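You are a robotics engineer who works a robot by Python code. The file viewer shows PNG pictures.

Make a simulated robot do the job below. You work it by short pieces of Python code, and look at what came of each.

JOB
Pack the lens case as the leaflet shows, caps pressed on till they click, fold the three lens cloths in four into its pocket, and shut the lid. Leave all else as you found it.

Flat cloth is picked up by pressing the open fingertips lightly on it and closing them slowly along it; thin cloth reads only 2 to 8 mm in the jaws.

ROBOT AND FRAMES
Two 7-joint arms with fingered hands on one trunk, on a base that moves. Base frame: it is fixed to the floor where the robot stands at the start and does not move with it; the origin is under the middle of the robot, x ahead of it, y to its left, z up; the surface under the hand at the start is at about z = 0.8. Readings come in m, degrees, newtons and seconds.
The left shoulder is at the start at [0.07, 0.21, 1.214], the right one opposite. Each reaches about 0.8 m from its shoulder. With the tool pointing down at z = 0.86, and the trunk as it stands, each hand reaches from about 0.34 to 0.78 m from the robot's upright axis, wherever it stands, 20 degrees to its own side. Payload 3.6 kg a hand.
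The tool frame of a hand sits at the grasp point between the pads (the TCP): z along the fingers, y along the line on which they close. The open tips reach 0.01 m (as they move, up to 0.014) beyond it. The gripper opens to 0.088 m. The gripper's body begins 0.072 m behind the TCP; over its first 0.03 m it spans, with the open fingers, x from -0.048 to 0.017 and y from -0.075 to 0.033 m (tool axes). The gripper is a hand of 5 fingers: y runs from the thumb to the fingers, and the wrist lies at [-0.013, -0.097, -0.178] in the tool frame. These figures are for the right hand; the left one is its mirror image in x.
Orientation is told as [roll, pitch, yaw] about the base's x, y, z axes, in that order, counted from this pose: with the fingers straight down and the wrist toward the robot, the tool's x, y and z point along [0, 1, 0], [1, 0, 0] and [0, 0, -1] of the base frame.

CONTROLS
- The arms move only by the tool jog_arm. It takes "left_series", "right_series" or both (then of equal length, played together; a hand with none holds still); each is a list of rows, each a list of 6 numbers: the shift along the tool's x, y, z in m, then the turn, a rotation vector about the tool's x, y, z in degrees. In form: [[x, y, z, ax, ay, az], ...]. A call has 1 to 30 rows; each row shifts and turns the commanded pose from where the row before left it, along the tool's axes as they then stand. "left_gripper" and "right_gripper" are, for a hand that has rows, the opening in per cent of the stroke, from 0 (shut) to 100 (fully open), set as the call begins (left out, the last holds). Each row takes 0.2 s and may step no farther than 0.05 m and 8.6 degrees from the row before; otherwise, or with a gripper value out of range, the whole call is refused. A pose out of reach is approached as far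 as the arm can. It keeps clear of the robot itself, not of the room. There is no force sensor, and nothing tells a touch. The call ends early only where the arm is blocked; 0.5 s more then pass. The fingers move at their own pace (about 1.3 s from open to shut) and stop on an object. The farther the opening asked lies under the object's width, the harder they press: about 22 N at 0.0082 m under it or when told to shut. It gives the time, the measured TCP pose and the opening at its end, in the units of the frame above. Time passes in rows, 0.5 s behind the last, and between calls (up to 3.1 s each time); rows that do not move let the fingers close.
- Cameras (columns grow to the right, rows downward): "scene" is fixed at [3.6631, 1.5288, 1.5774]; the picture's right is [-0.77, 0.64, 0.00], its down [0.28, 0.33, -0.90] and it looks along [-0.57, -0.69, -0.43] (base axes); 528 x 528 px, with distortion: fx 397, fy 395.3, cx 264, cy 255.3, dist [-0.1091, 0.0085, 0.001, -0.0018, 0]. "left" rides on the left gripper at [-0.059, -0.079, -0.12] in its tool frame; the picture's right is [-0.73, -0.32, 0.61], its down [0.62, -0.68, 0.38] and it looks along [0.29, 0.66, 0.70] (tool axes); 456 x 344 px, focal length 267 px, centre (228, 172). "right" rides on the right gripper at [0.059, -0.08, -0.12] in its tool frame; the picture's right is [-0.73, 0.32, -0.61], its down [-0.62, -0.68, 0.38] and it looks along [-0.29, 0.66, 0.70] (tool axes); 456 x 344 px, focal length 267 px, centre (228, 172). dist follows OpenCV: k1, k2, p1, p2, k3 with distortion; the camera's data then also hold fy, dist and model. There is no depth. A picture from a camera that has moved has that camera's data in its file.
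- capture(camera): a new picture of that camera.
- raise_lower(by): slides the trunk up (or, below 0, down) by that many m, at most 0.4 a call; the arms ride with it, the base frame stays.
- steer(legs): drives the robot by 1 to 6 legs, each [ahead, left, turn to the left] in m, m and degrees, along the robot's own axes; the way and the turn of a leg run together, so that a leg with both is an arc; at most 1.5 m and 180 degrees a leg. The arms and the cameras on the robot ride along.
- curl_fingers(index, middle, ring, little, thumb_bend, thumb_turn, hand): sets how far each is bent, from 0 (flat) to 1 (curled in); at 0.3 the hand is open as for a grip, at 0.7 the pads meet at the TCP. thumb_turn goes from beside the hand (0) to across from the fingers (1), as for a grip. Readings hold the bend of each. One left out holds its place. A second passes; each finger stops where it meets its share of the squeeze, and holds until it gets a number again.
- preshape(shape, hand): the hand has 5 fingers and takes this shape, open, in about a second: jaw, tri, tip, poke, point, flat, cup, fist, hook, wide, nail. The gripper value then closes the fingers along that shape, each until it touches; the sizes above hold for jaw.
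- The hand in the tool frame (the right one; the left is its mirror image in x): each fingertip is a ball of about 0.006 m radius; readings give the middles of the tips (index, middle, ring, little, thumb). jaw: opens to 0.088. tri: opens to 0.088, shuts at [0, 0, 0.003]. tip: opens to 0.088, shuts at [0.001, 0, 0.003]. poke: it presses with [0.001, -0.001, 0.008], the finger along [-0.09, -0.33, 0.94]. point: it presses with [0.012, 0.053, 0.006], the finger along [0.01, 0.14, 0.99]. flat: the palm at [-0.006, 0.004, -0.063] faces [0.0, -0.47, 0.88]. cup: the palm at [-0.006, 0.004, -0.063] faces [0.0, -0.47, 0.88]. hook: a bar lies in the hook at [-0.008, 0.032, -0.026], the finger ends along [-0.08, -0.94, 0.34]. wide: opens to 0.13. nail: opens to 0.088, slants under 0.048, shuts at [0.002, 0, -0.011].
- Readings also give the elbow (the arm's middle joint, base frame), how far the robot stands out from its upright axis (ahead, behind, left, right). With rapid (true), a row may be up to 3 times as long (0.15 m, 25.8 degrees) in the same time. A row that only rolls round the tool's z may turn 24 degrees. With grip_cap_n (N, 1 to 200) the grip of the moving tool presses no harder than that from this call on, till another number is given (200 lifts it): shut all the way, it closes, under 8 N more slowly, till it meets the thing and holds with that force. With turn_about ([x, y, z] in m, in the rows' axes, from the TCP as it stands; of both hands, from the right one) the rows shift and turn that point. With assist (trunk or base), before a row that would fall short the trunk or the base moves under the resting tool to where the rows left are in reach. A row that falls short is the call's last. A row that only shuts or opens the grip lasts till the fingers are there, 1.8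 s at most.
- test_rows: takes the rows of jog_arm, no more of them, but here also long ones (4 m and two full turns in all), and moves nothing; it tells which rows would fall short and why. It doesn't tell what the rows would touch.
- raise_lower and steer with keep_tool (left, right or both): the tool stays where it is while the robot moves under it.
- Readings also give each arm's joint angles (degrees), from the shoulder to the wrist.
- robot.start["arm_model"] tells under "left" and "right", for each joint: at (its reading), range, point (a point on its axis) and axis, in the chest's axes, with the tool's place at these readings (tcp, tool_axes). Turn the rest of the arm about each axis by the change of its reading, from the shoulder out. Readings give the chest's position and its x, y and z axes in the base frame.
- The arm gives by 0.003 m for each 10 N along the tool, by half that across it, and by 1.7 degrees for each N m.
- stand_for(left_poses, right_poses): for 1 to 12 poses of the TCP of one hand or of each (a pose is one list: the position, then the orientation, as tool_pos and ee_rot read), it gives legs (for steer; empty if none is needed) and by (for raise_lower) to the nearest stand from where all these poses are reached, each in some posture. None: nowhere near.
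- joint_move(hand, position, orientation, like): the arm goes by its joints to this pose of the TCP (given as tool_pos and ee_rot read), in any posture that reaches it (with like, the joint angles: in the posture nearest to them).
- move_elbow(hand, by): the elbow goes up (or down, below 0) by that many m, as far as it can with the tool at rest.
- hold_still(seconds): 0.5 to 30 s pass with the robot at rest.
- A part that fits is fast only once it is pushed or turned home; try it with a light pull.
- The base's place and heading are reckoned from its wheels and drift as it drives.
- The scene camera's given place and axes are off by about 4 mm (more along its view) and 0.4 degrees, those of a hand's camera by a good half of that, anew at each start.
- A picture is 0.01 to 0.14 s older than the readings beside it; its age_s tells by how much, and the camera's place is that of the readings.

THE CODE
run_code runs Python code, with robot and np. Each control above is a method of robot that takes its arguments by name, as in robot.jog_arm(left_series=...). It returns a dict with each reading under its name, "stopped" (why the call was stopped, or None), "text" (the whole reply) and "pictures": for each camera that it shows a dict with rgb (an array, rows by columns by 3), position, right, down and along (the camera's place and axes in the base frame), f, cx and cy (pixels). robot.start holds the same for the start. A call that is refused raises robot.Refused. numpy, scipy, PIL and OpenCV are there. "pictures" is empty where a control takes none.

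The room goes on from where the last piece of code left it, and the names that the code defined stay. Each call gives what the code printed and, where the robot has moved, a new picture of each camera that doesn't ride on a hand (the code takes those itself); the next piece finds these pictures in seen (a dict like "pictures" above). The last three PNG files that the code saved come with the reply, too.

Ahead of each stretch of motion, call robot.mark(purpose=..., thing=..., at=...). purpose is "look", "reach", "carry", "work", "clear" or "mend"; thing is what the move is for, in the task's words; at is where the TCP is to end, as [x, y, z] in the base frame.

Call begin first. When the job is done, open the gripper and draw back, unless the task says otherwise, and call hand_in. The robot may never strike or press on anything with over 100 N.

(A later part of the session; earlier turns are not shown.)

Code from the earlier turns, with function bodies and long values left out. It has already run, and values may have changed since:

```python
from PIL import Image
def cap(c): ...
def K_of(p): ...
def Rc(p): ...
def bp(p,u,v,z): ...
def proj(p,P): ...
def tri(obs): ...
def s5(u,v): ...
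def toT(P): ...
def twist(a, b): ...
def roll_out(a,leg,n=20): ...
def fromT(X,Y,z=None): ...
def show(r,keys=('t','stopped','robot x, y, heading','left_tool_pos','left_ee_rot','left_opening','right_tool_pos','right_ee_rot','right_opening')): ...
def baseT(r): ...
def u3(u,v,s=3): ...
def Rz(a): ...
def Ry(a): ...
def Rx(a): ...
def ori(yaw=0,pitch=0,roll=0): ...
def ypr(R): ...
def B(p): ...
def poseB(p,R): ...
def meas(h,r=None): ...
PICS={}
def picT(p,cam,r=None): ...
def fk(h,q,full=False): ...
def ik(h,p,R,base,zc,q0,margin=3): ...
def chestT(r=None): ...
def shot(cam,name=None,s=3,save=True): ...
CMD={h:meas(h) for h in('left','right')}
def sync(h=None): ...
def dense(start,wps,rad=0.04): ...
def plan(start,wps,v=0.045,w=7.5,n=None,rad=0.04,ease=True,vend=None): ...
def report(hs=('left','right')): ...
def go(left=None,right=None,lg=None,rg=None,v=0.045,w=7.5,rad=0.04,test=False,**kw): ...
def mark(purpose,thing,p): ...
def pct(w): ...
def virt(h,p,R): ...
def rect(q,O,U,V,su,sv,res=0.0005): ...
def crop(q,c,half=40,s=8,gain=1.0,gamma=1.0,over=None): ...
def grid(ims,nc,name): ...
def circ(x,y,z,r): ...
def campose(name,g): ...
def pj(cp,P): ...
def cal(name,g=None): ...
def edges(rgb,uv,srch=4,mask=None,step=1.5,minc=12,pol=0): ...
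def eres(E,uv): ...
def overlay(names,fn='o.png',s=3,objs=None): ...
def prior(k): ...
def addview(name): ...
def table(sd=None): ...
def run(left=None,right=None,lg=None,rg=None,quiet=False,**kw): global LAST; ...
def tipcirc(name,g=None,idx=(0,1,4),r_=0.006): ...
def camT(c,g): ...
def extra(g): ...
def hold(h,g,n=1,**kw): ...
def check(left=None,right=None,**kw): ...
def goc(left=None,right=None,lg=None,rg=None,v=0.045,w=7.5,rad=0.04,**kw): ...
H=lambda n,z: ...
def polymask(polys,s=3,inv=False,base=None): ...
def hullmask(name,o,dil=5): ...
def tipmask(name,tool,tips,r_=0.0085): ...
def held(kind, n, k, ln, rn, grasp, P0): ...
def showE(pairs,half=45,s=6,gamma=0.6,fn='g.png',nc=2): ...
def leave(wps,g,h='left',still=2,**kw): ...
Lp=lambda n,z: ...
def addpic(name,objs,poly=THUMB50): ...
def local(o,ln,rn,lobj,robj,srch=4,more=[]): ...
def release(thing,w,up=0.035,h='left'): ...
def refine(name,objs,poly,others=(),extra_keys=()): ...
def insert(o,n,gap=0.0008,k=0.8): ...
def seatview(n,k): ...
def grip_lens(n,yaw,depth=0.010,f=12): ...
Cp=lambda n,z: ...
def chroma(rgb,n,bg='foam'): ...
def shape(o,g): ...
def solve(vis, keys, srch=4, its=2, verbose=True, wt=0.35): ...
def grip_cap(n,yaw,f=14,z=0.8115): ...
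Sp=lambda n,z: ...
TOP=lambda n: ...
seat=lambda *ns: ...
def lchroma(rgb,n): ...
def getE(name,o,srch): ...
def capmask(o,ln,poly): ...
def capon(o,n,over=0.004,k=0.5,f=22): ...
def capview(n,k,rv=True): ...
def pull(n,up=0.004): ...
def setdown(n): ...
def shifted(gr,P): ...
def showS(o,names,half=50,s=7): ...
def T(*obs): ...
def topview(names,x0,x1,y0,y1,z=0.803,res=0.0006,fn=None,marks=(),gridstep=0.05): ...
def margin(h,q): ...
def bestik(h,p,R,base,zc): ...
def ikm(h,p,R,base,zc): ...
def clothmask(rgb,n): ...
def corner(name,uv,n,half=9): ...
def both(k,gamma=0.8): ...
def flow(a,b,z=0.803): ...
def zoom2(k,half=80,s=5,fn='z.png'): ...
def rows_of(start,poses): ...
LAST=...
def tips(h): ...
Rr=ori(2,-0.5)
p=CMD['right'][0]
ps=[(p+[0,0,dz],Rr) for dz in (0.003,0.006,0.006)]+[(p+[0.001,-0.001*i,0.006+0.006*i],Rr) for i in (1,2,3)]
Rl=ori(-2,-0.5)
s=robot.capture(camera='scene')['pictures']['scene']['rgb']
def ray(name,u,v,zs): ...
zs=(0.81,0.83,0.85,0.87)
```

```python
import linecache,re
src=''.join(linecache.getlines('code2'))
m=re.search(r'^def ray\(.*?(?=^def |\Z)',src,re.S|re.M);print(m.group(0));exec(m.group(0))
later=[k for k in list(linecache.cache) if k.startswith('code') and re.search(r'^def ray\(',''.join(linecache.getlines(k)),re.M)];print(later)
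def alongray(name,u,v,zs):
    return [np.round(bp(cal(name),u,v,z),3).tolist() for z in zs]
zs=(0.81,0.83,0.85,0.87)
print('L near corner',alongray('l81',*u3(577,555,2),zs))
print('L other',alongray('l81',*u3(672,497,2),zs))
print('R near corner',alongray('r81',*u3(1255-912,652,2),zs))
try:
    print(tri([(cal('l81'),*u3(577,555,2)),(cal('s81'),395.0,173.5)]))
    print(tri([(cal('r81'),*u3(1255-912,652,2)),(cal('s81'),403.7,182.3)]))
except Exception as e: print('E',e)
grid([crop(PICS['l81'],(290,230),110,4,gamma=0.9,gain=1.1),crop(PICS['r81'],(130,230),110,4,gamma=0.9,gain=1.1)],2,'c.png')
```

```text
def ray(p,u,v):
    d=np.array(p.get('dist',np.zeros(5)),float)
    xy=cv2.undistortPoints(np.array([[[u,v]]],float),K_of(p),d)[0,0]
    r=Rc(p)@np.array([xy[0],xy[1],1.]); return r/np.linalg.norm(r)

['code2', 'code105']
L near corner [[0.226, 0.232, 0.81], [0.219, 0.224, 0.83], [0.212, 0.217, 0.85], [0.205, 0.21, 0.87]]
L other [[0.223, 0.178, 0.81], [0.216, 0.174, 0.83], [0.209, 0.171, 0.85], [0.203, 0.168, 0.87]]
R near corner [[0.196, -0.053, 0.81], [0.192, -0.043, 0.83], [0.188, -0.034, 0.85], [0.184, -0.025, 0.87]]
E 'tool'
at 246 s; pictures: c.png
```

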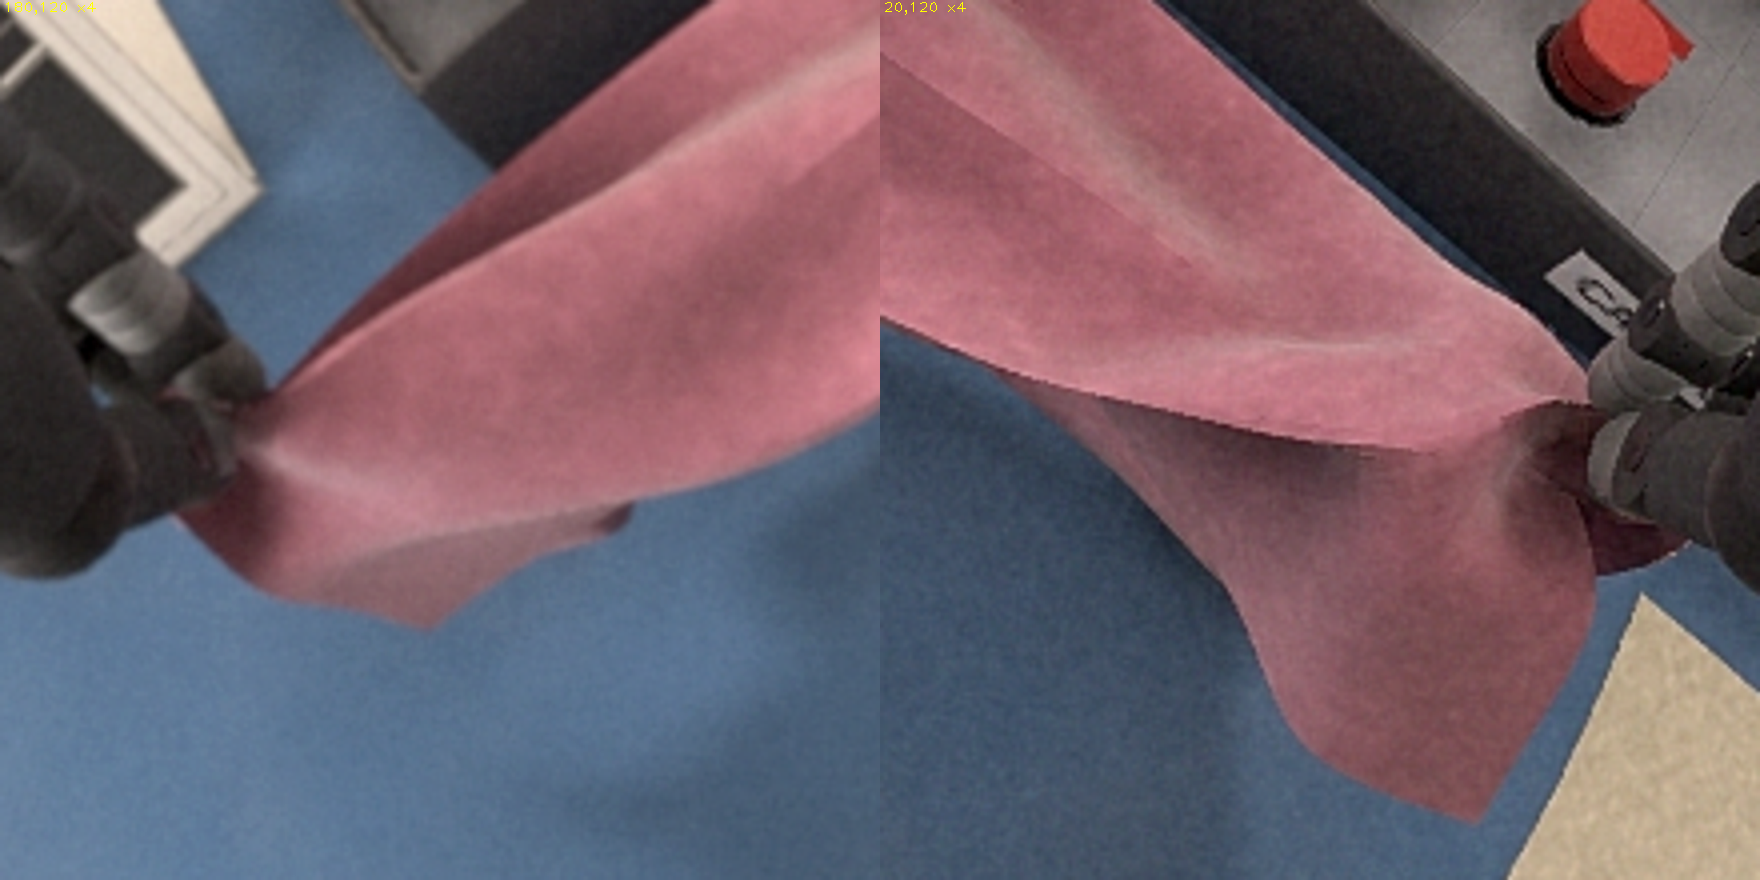

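```python
def laypath(X0,Y,yaw,Lx=0.145,ztop=0.928,zend=0.819,pitch1=-12):
    w=[(np.array([X0,Y,ztop+0.006]),ori(yaw,-0.5))]
    for th in (20,40,58,75,90):
        t=np.radians(th)
        w.append((np.array([X0-Lx*np.sin(t),Y,zend+(ztop-zend)*np.cos(t)]),ori(yaw,-0.5+(pitch1+0.5)*th/90)))
    return w
wl=laypath(0.245,0.201,-2);wr=laypath(0.245,0.008,2)
print(check(left=wl,right=wr,v=0.022,rad=0.015))
mark('work','pink lens cloth',(0.10,0.105,0.819))
goc(left=wl,right=wr,v=0.022,rad=0.015)
tips('left');tips('right');both(82)
```

```text
True
t 249.3 stopped None
left [0.1002 0.2004 0.8204] [ -1.9 -11.8  -0.2] err [ 0.2 -0.6  1.4] [-0.19  0.21  0.06] open 0.0 q [68.9, 37.4, -117.5, 119.9, 1.7, -76.8, 110.1]
right [0.1003 0.0089 0.8189] [  1.7 -12.    0.3] err [ 0.3  0.9 -0.1] [ 0.29  0.01 -0.24] open 0.0 q [71.8, 35.2, -121.2, 119.4, 2.4, -77.1, 113.6]
left tips y [ 2.9  7.7 -1.6  0.2 -4. ] z [ 3.3  3.9  0.4 -9.8  0.9] thumb x 5.4 dist idx/mid/ring [11.3 13.2 17.8]
right tips y [ 1.9 -0.2 -1.6  0.2 -8.3] z [  3.6   3.8  -0.1 -10.7   1.9] thumb x -0.6 dist idx/mid/ring [12.3 13.4 23.3]
at 249 s; pictures: scene, g.png
```

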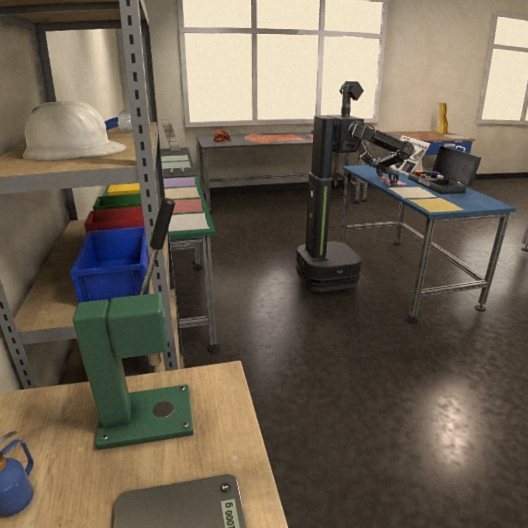

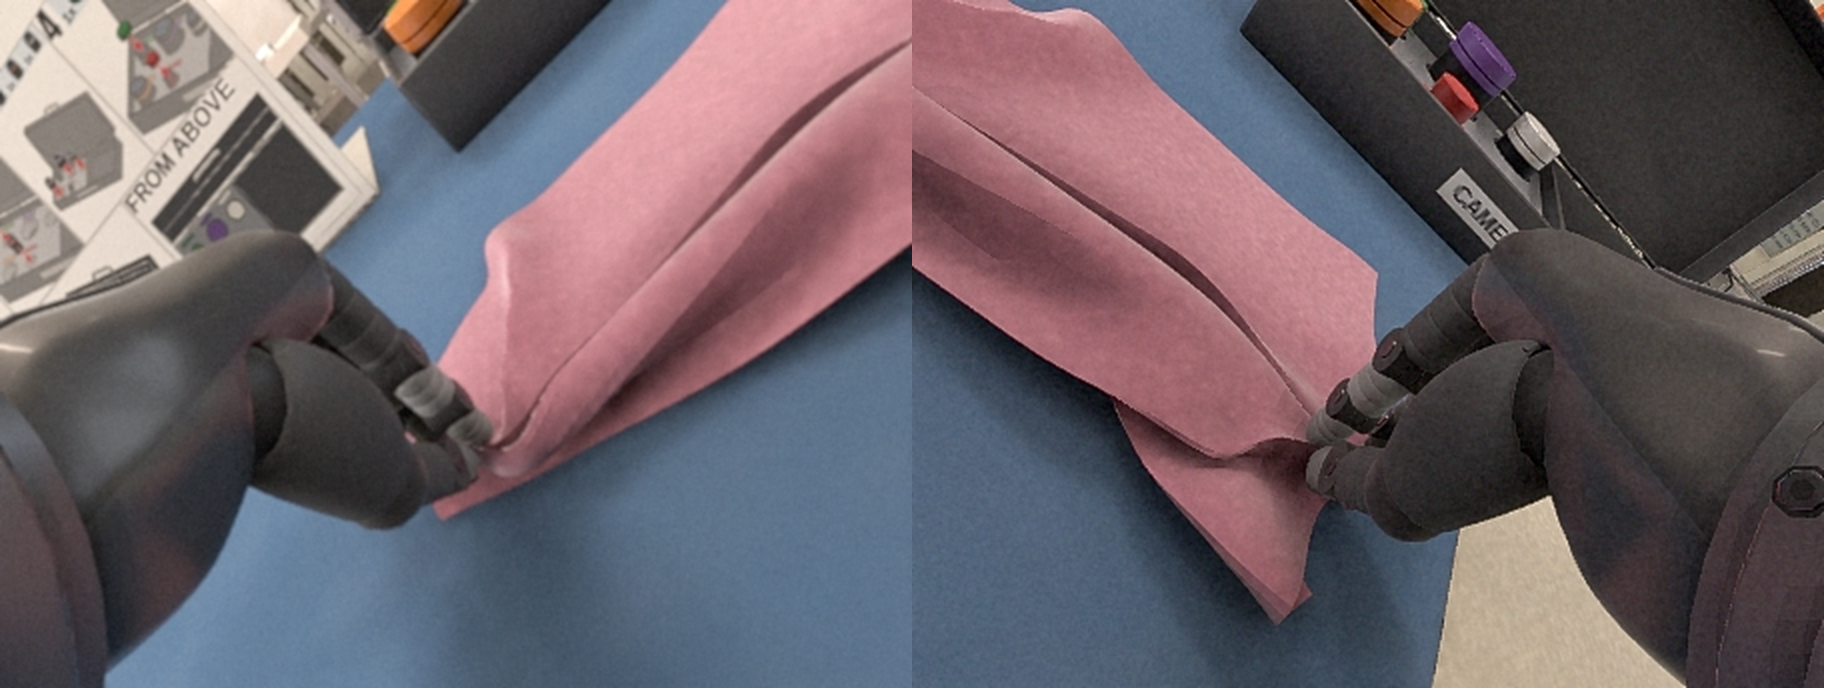

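```python
topview(['r82','l82'],-0.02,0.34,-0.1,0.28,z=0.805,res=0.0004,fn='a.png');
grid([crop(PICS['l82'],(290,190),130,3.4 if False else 3,gamma=1.1,gain=1.1),crop(PICS['r82'],(130,200),130,3,gamma=1.1,gain=1.1)],2,'c.png')
s=robot.capture(camera='scene')['pictures']['scene']['rgb']
Image.fromarray(s[155:205,365:430]).resize((1300,1000),Image.BICUBIC).save('b.png')
```

```text
at 249 s; pictures: a.png, c.png, b.png
```

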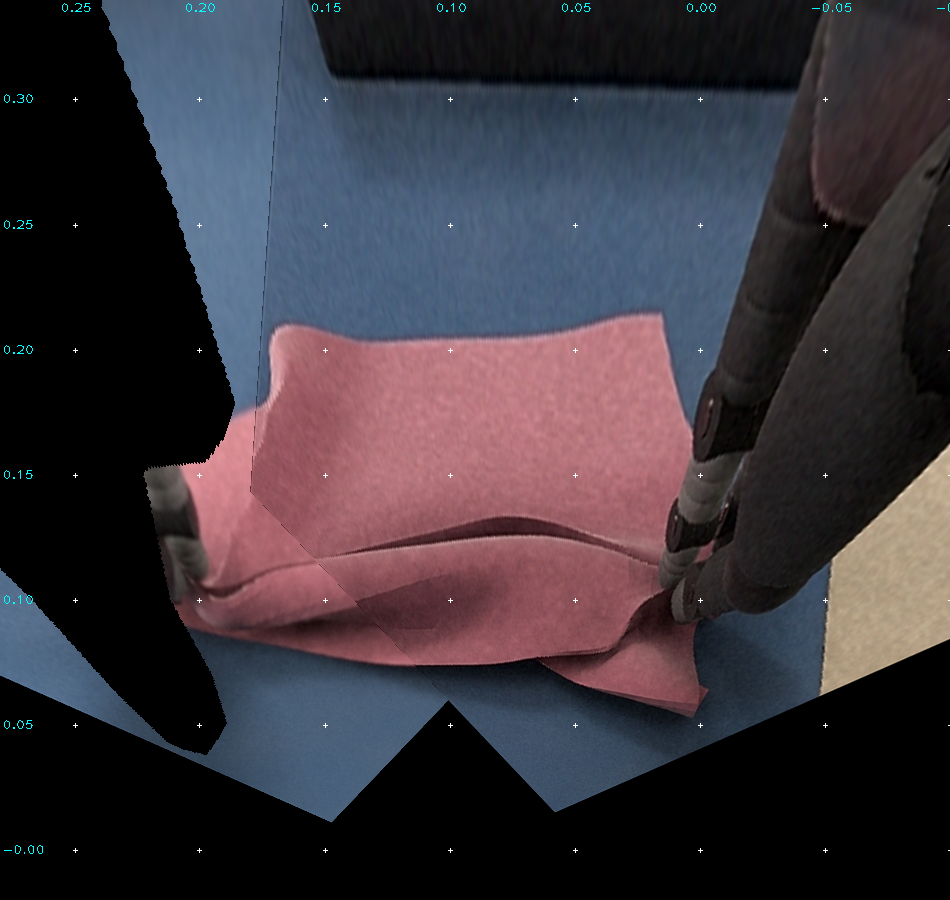

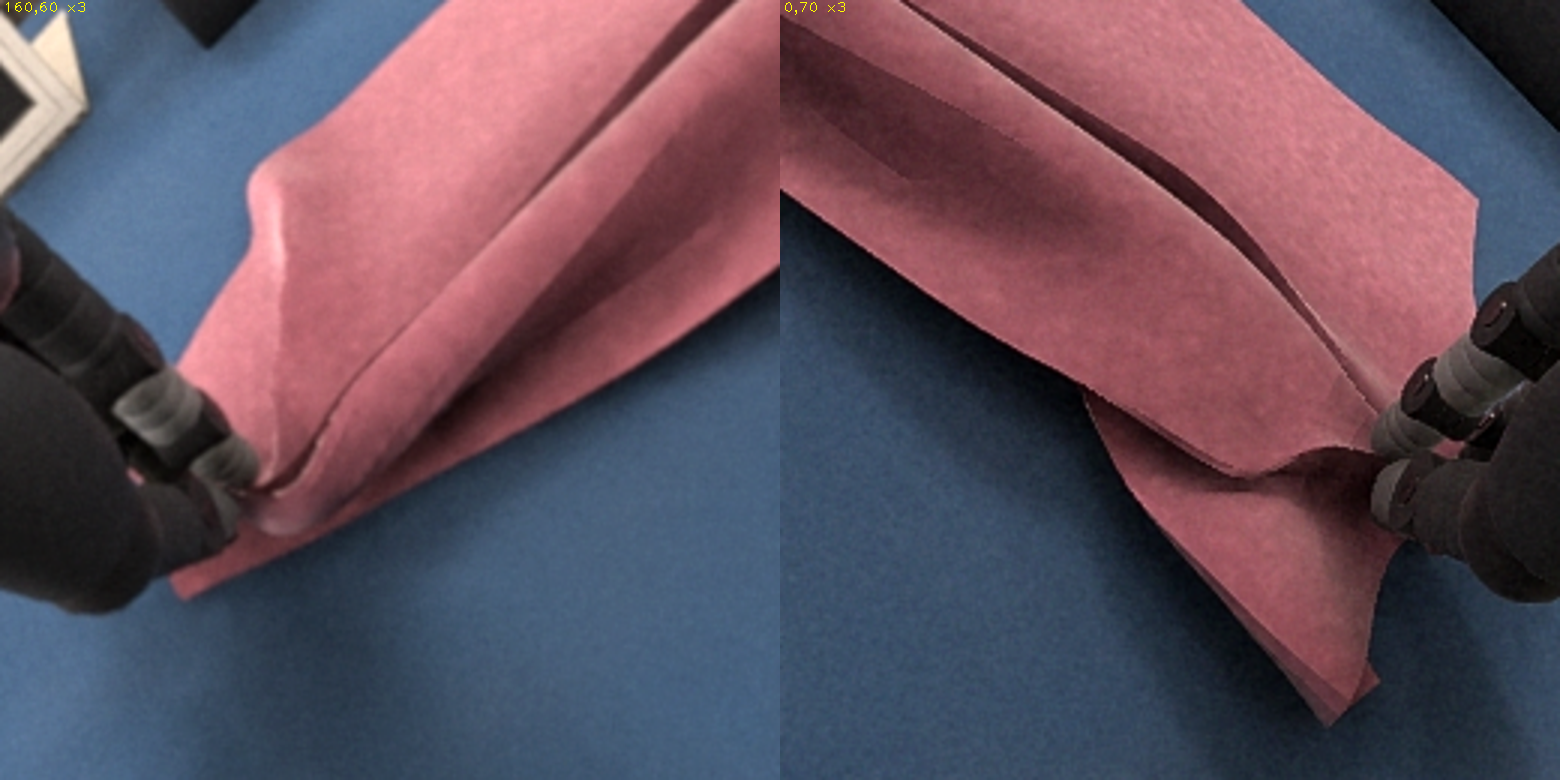

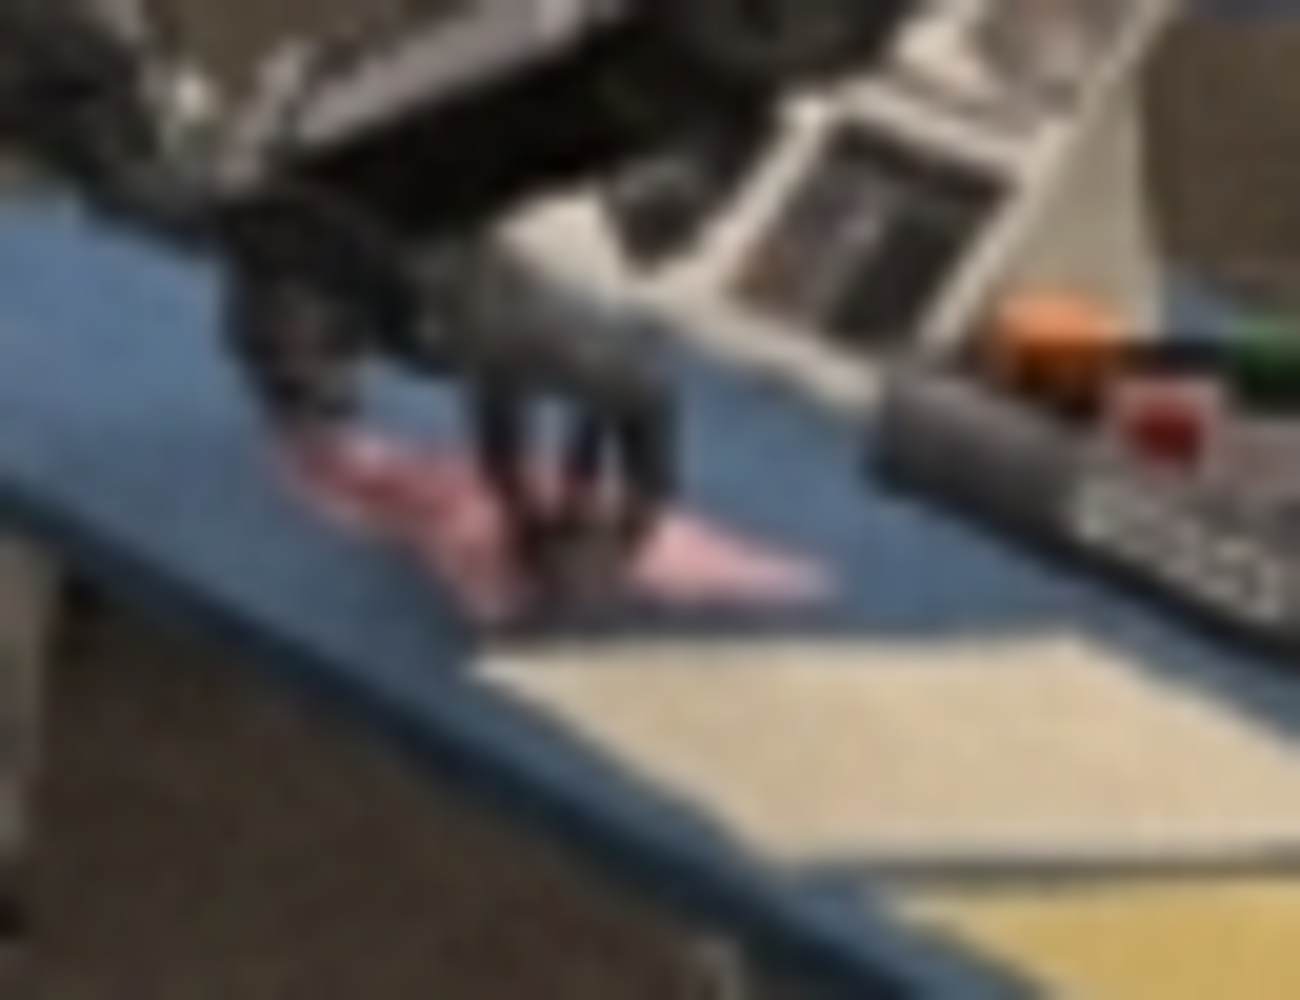

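```python
mark('work','pink lens cloth',(0.01,0.105,0.819))
b=baseT(LAST);print(b)
LAST=robot.steer(legs=[[-0.09,0,0]]);sync();report();print(baseT(LAST))
tips('left');tips('right');both(83)
topview(['r83','l83'],-0.08,0.28,-0.1,0.28,z=0.805,res=0.0004,fn='a.png');
```

```text
(np.float64(-0.3381109713975674), np.float64(0.10189264458533459), 0.09999999999999432)
t 251.3 stopped None
left [0.0115 0.2016 0.8194] [ -1.8 -11.7  -0.2] err [0. 0. 0.] [0. 0. 0.] open 0.0 q [68.8, 37.4, -117.5, 119.8, 1.7, -76.7, 110.1]
right [0.0121 0.0102 0.8184] [  1.9 -11.9   0.3] err [0. 0. 0.] [0. 0. 0.] open 0.0 q [71.8, 35.2, -121.2, 119.4, 2.5, -77.0, 113.6]
(np.float64(-0.4272410608600833), np.float64(0.10255381960293078), 0.19999999999998863)
left tips y [ 2.9  7.7 -1.6  0.2 -4. ] z [ 3.3  3.9  0.4 -9.8  0.9] thumb x 5.4 dist idx/mid/ring [11.3 13.2 17.8]
right tips y [ 1.9 -0.6 -1.6  0.2 -8.3] z [  3.6   3.2  -0.1 -10.7   1.9] thumb x -0.6 dist idx/mid/ring [12.3 12.2 23.3]
at 251 s; pictures: scene, g.png, a.png
```

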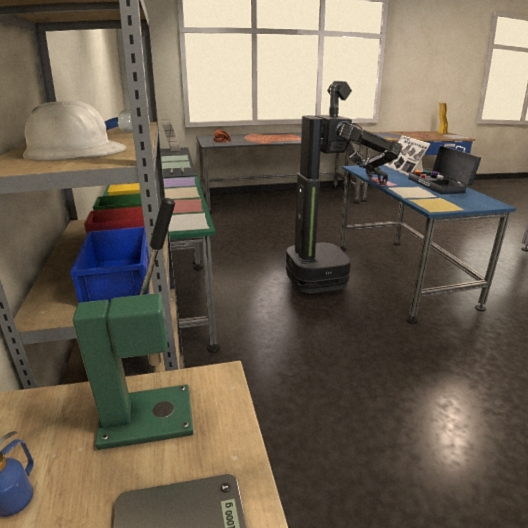

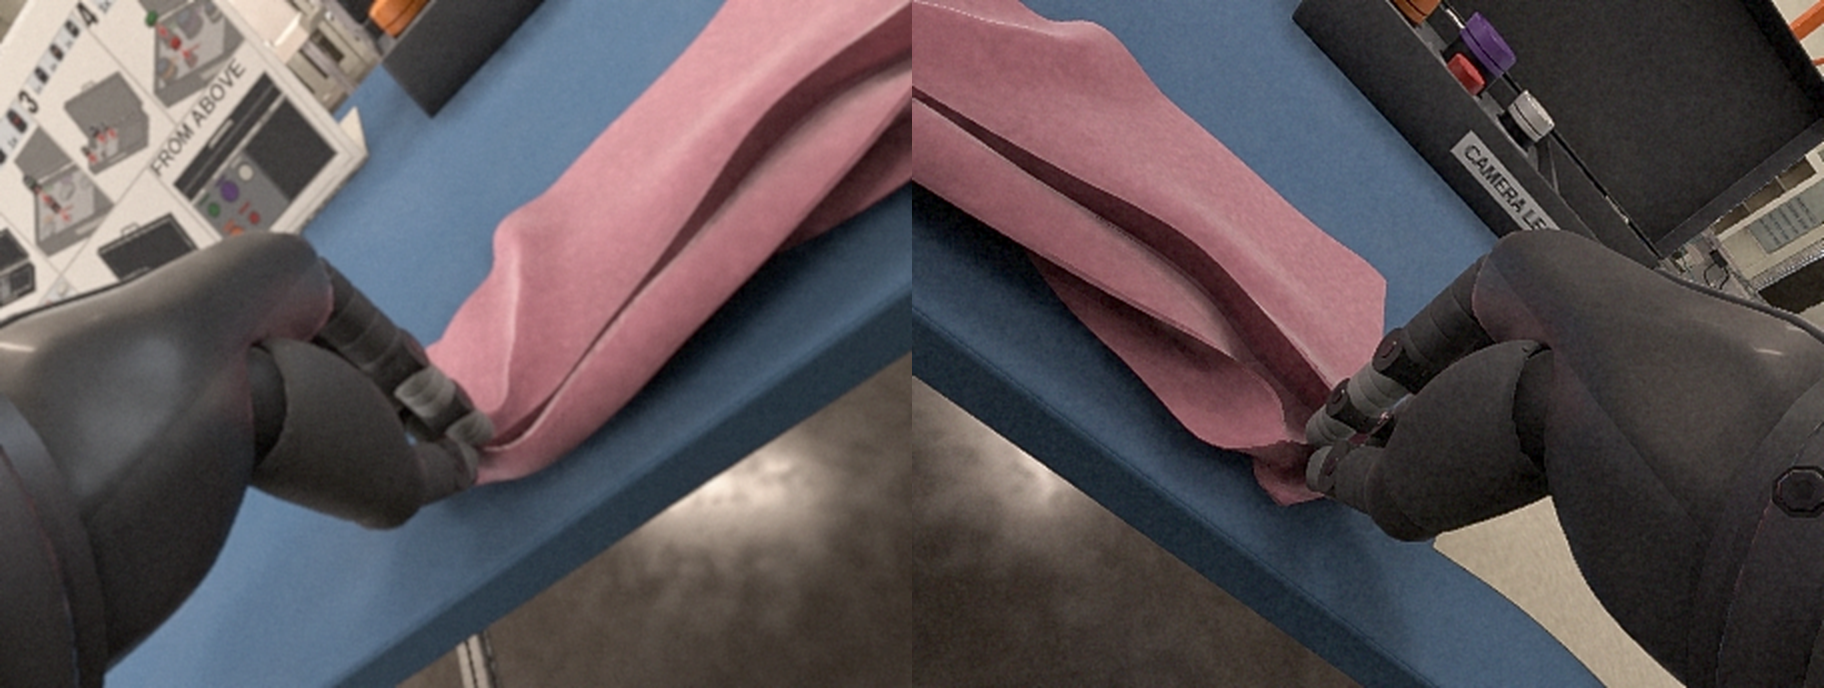

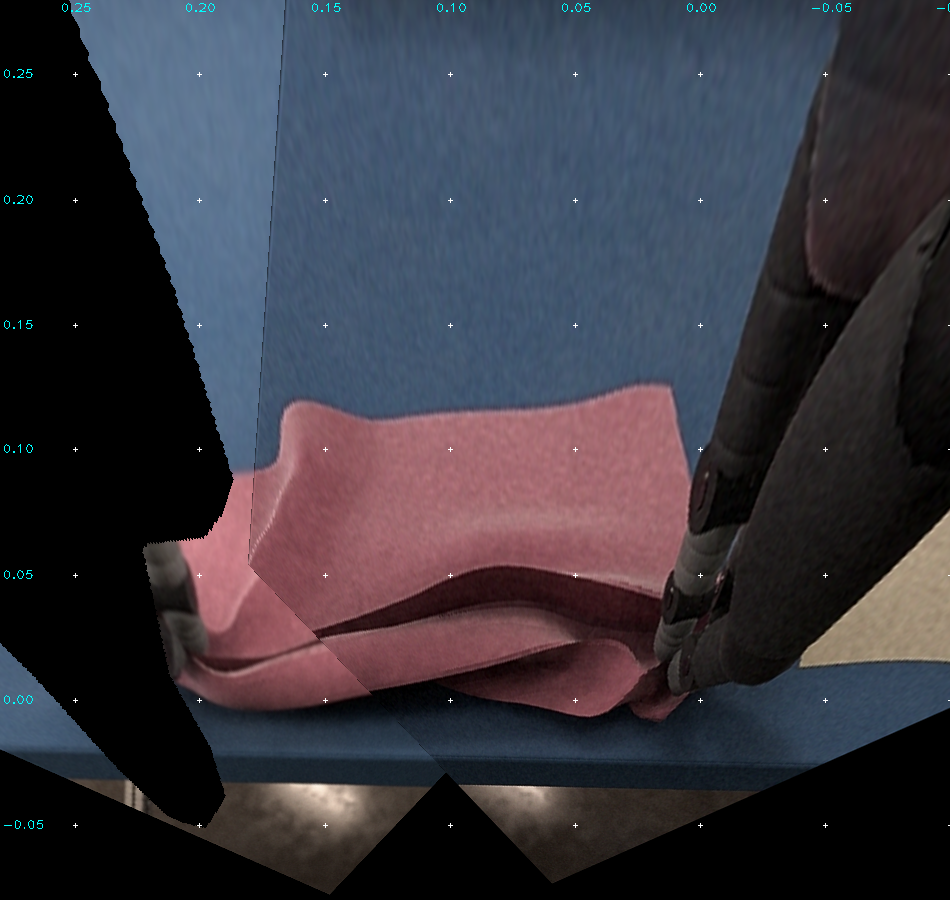

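```python
mark('mend','pink lens cloth',(0.07,0.105,0.90))
psl=[CMD['left']]*2+plan(CMD['left'],[(np.array([0.014,0.204,0.85]),ori(-2,-8)),(np.array([0.07,0.225,0.90]),ori(-2,-0.5))],v=0.03)
psr=[CMD['right']]*2+plan(CMD['right'],[(np.array([0.014,0.006,0.85]),ori(2,-8)),(np.array([0.07,0.0,0.90]),ori(2,-0.5))],v=0.03)
run(left=psl,right=psr,lg=pct(0.032),rg=pct(0.032),grip_cap_n=200)
tips('left');tips('right');both(84)
topview(['r84','l84'],-0.08,0.28,-0.1,0.28,z=0.805,res=0.0004,fn='a.png');
topview(['l84','r84'],-0.08,0.28,-0.1,0.28,z=0.805,res=0.0004,fn='b.png');
```

```text
t 254.9 stopped None
left [0.0699 0.2248 0.9011] [-1.9 -0.8 -0.1] err [-0.1 -0.2  1.1] [-0.11 -0.3   0.1 ] open 0.032 q [85.1, 42.4, -110.6, 117.1, 34.6, -66.2, 91.5]
right [ 0.0691 -0.0005  0.9001] [ 1.9 -0.6  0.2] err [-0.9 -0.5  0.1] [ 0.2  -0.09 -0.1 ] open 0.0306 q [88.0, 38.6, -114.2, 116.3, 35.6, -66.0, 95.5]
left tips y [ 22.2  21.7  21.9  23.3 -22.7] z [ 3.8  2.7  1.  -9.4  3.7] thumb x 0.4 dist idx/mid/ring [45.2 45.2 50.3]
right tips y [ 21.6  21.7  22.3  24.1 -23.1] z [  3.    4.4   0.9 -10.4   3.2] thumb x 0.2 dist idx/mid/ring [45.  45.8 51. ]
at 255 s; pictures: scene, g.png, a.png, b.png
```

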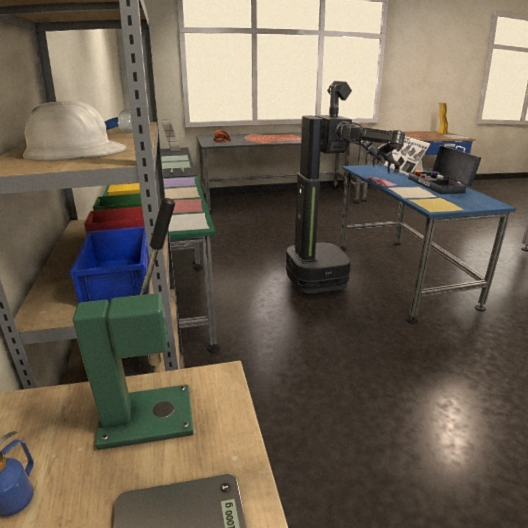

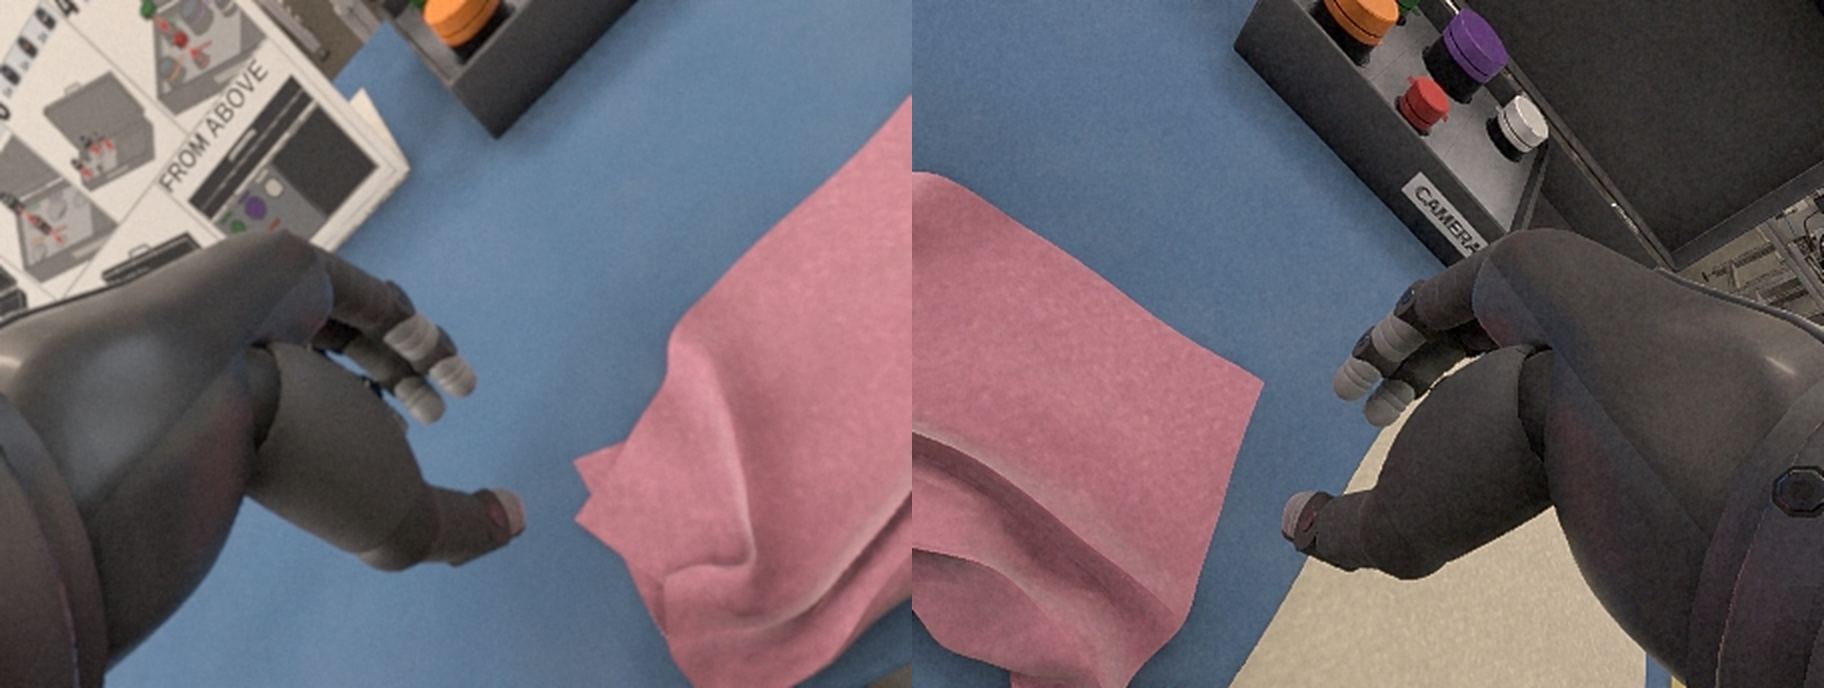

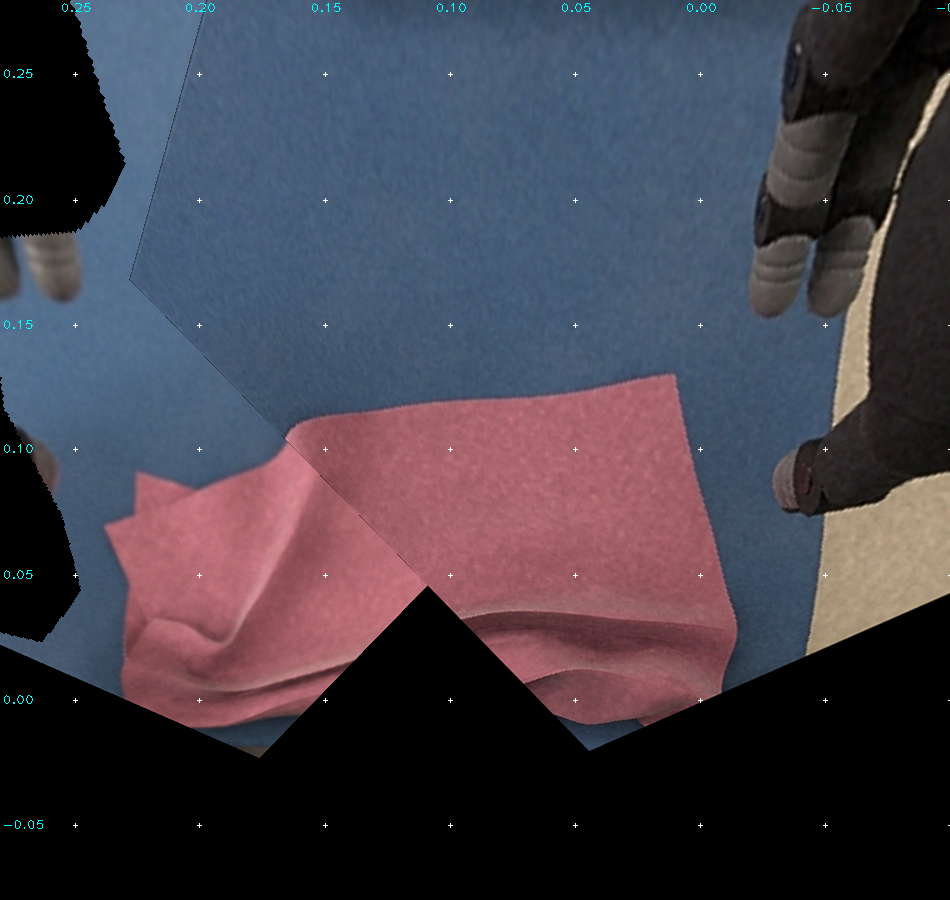

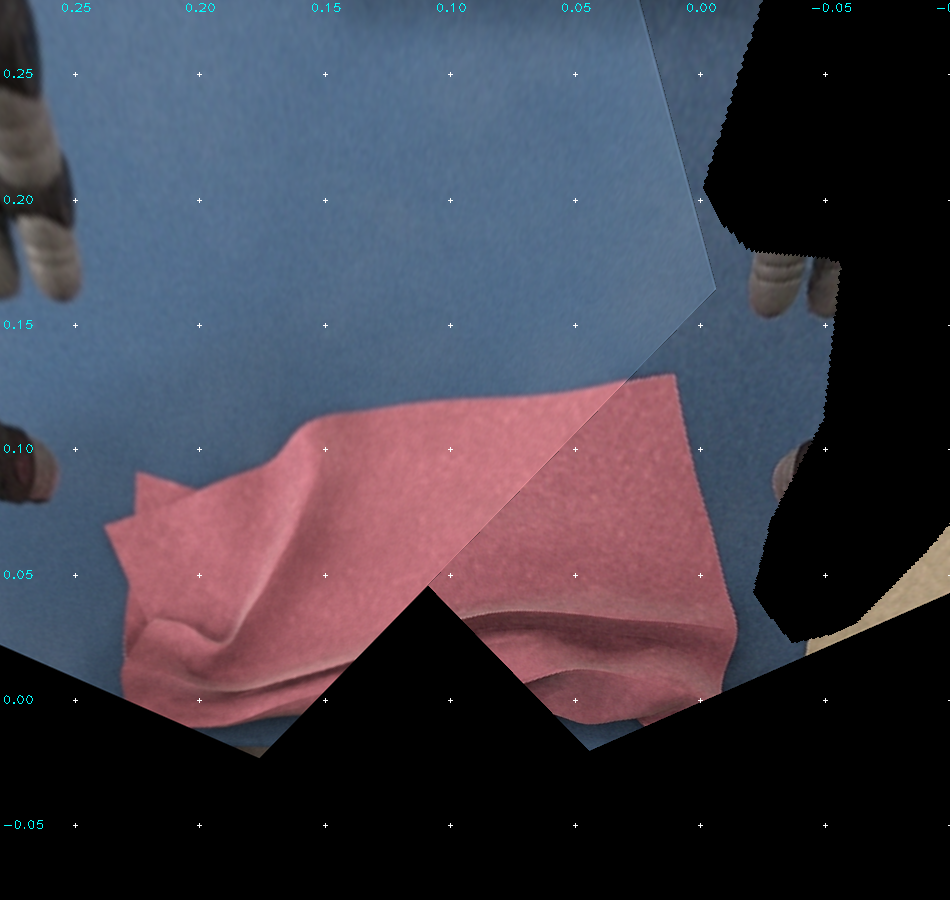

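```python
grid([crop(PICS['l84'],(335,250),75,7,gamma=1.3,gain=1.25)],1,'c.png')
topview(['l84'],-0.02,0.14,0.12,0.28,z=0.804,res=0.00016,fn='b.png',gridstep=0.02);
for nm,(u,v) in dict(topcorner=(575,519),botcorner=(574,461),x=(592,493),x2=(627,441),e=(626,558),e2=(665,585),e3=(666,630)).items():
    print(nm,alongray('l84',*u3(u,v,2),(0.803,0.808)))
print(alongray('r84',*u3(1264-912,382,2),(0.803,0.808)))
print(T(('l84',683*1.5,325*1.5),('r84',(935-912)*1.5,175*1.5)))
```

```text
topcorner [[0.07, 0.239, 0.803], [0.068, 0.237, 0.808]]
botcorner [[0.092, 0.226, 0.803], [0.089, 0.224, 0.808]]
x [[0.075, 0.226, 0.803], [0.073, 0.225, 0.808]]
x2 [[0.084, 0.201, 0.803], [0.082, 0.2, 0.808]]
e [[0.046, 0.228, 0.803], [0.045, 0.227, 0.808]]
e2 [[0.031, 0.221, 0.803], [0.03, 0.219, 0.808]]
e3 [[0.019, 0.229, 0.803], [0.018, 0.228, 0.808]]
[[0.132, 0.01, 0.803], [0.129, 0.011, 0.808]]
(array([0.0997, 0.1527, 0.8228]), np.float64(0.3))
at 255 s; pictures: c.png, b.png
```

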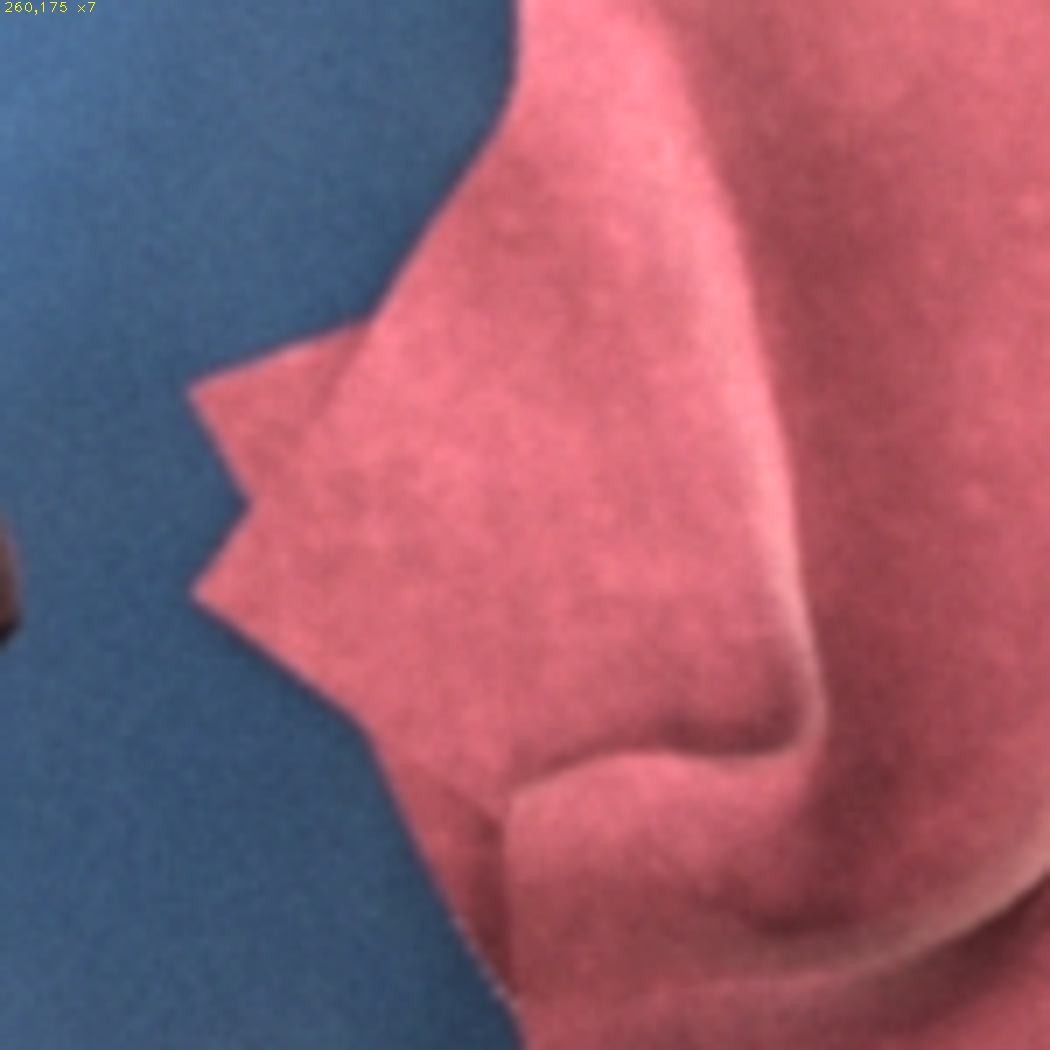

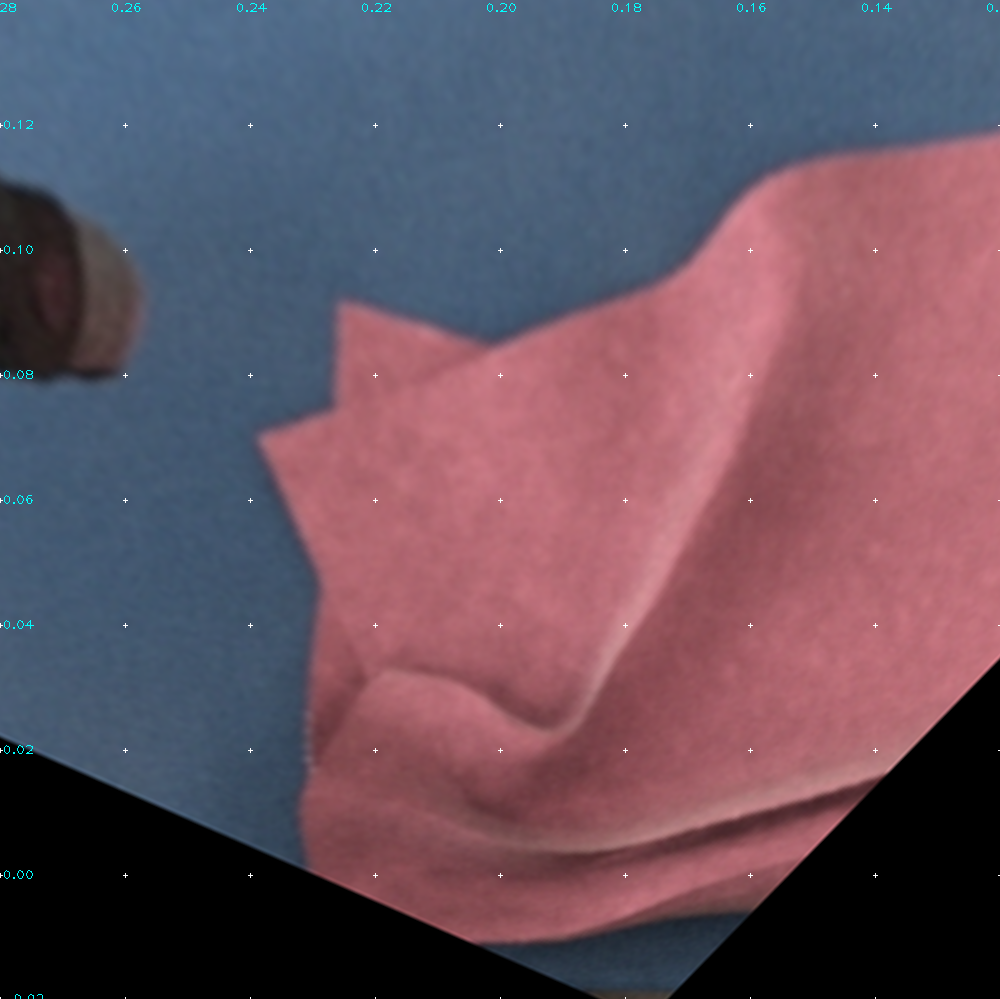

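```python
mark('reach','pink lens cloth',(0.056,0.213,0.808))
Rl=ori(14,-0.5);Rr=ori(12,-0.5)
pl=np.array([0.056,0.213,0.8075]);pr=np.array([0.102,0.022,0.807])
goc(left=[(pl+[0,0,0.03],Rl),(pl,Rl)],right=[(pr+[0,0,0.03],Rr),(pr,Rr)],lg=pct(0.028),rg=pct(0.033),v=0.025,rad=0.015)
tips('left');tips('right');both(85);zoom2(85)
```

```text
t 256.7 stopped None
left [0.0555 0.2131 0.8106] [13.7 -0.7 -0.2] err [-0.5  0.1  3.1] [-0.15 -0.24 -0.3 ] open 0.0287 q [72.2, 32.6, -112.2, 106.8, 25.1, -74.4, 110.6]
right [0.1015 0.0207 0.8104] [11.9 -0.5 -0.2] err [-0.5 -1.3  3.4] [-0.2  -0.04 -0.1 ] open 0.0331 q [77.8, 30.5, -116.5, 96.8, 28.5, -49.4, 88.6]
left tips y [ 20.   19.6  19.1  21.9 -19.7] z [ 2.6  3.4 -0.1 -9.5  1.3] thumb x 0.2 dist idx/mid/ring [40.  40.4 45. ]
right tips y [ 21.6  21.9  22.3  24.1 -22.8] z [  3.    2.9   0.9 -10.4   2.4] thumb x 0.6 dist idx/mid/ring [44.7 45.7 50.9]
at 257 s; pictures: scene, g.png, z.png
```

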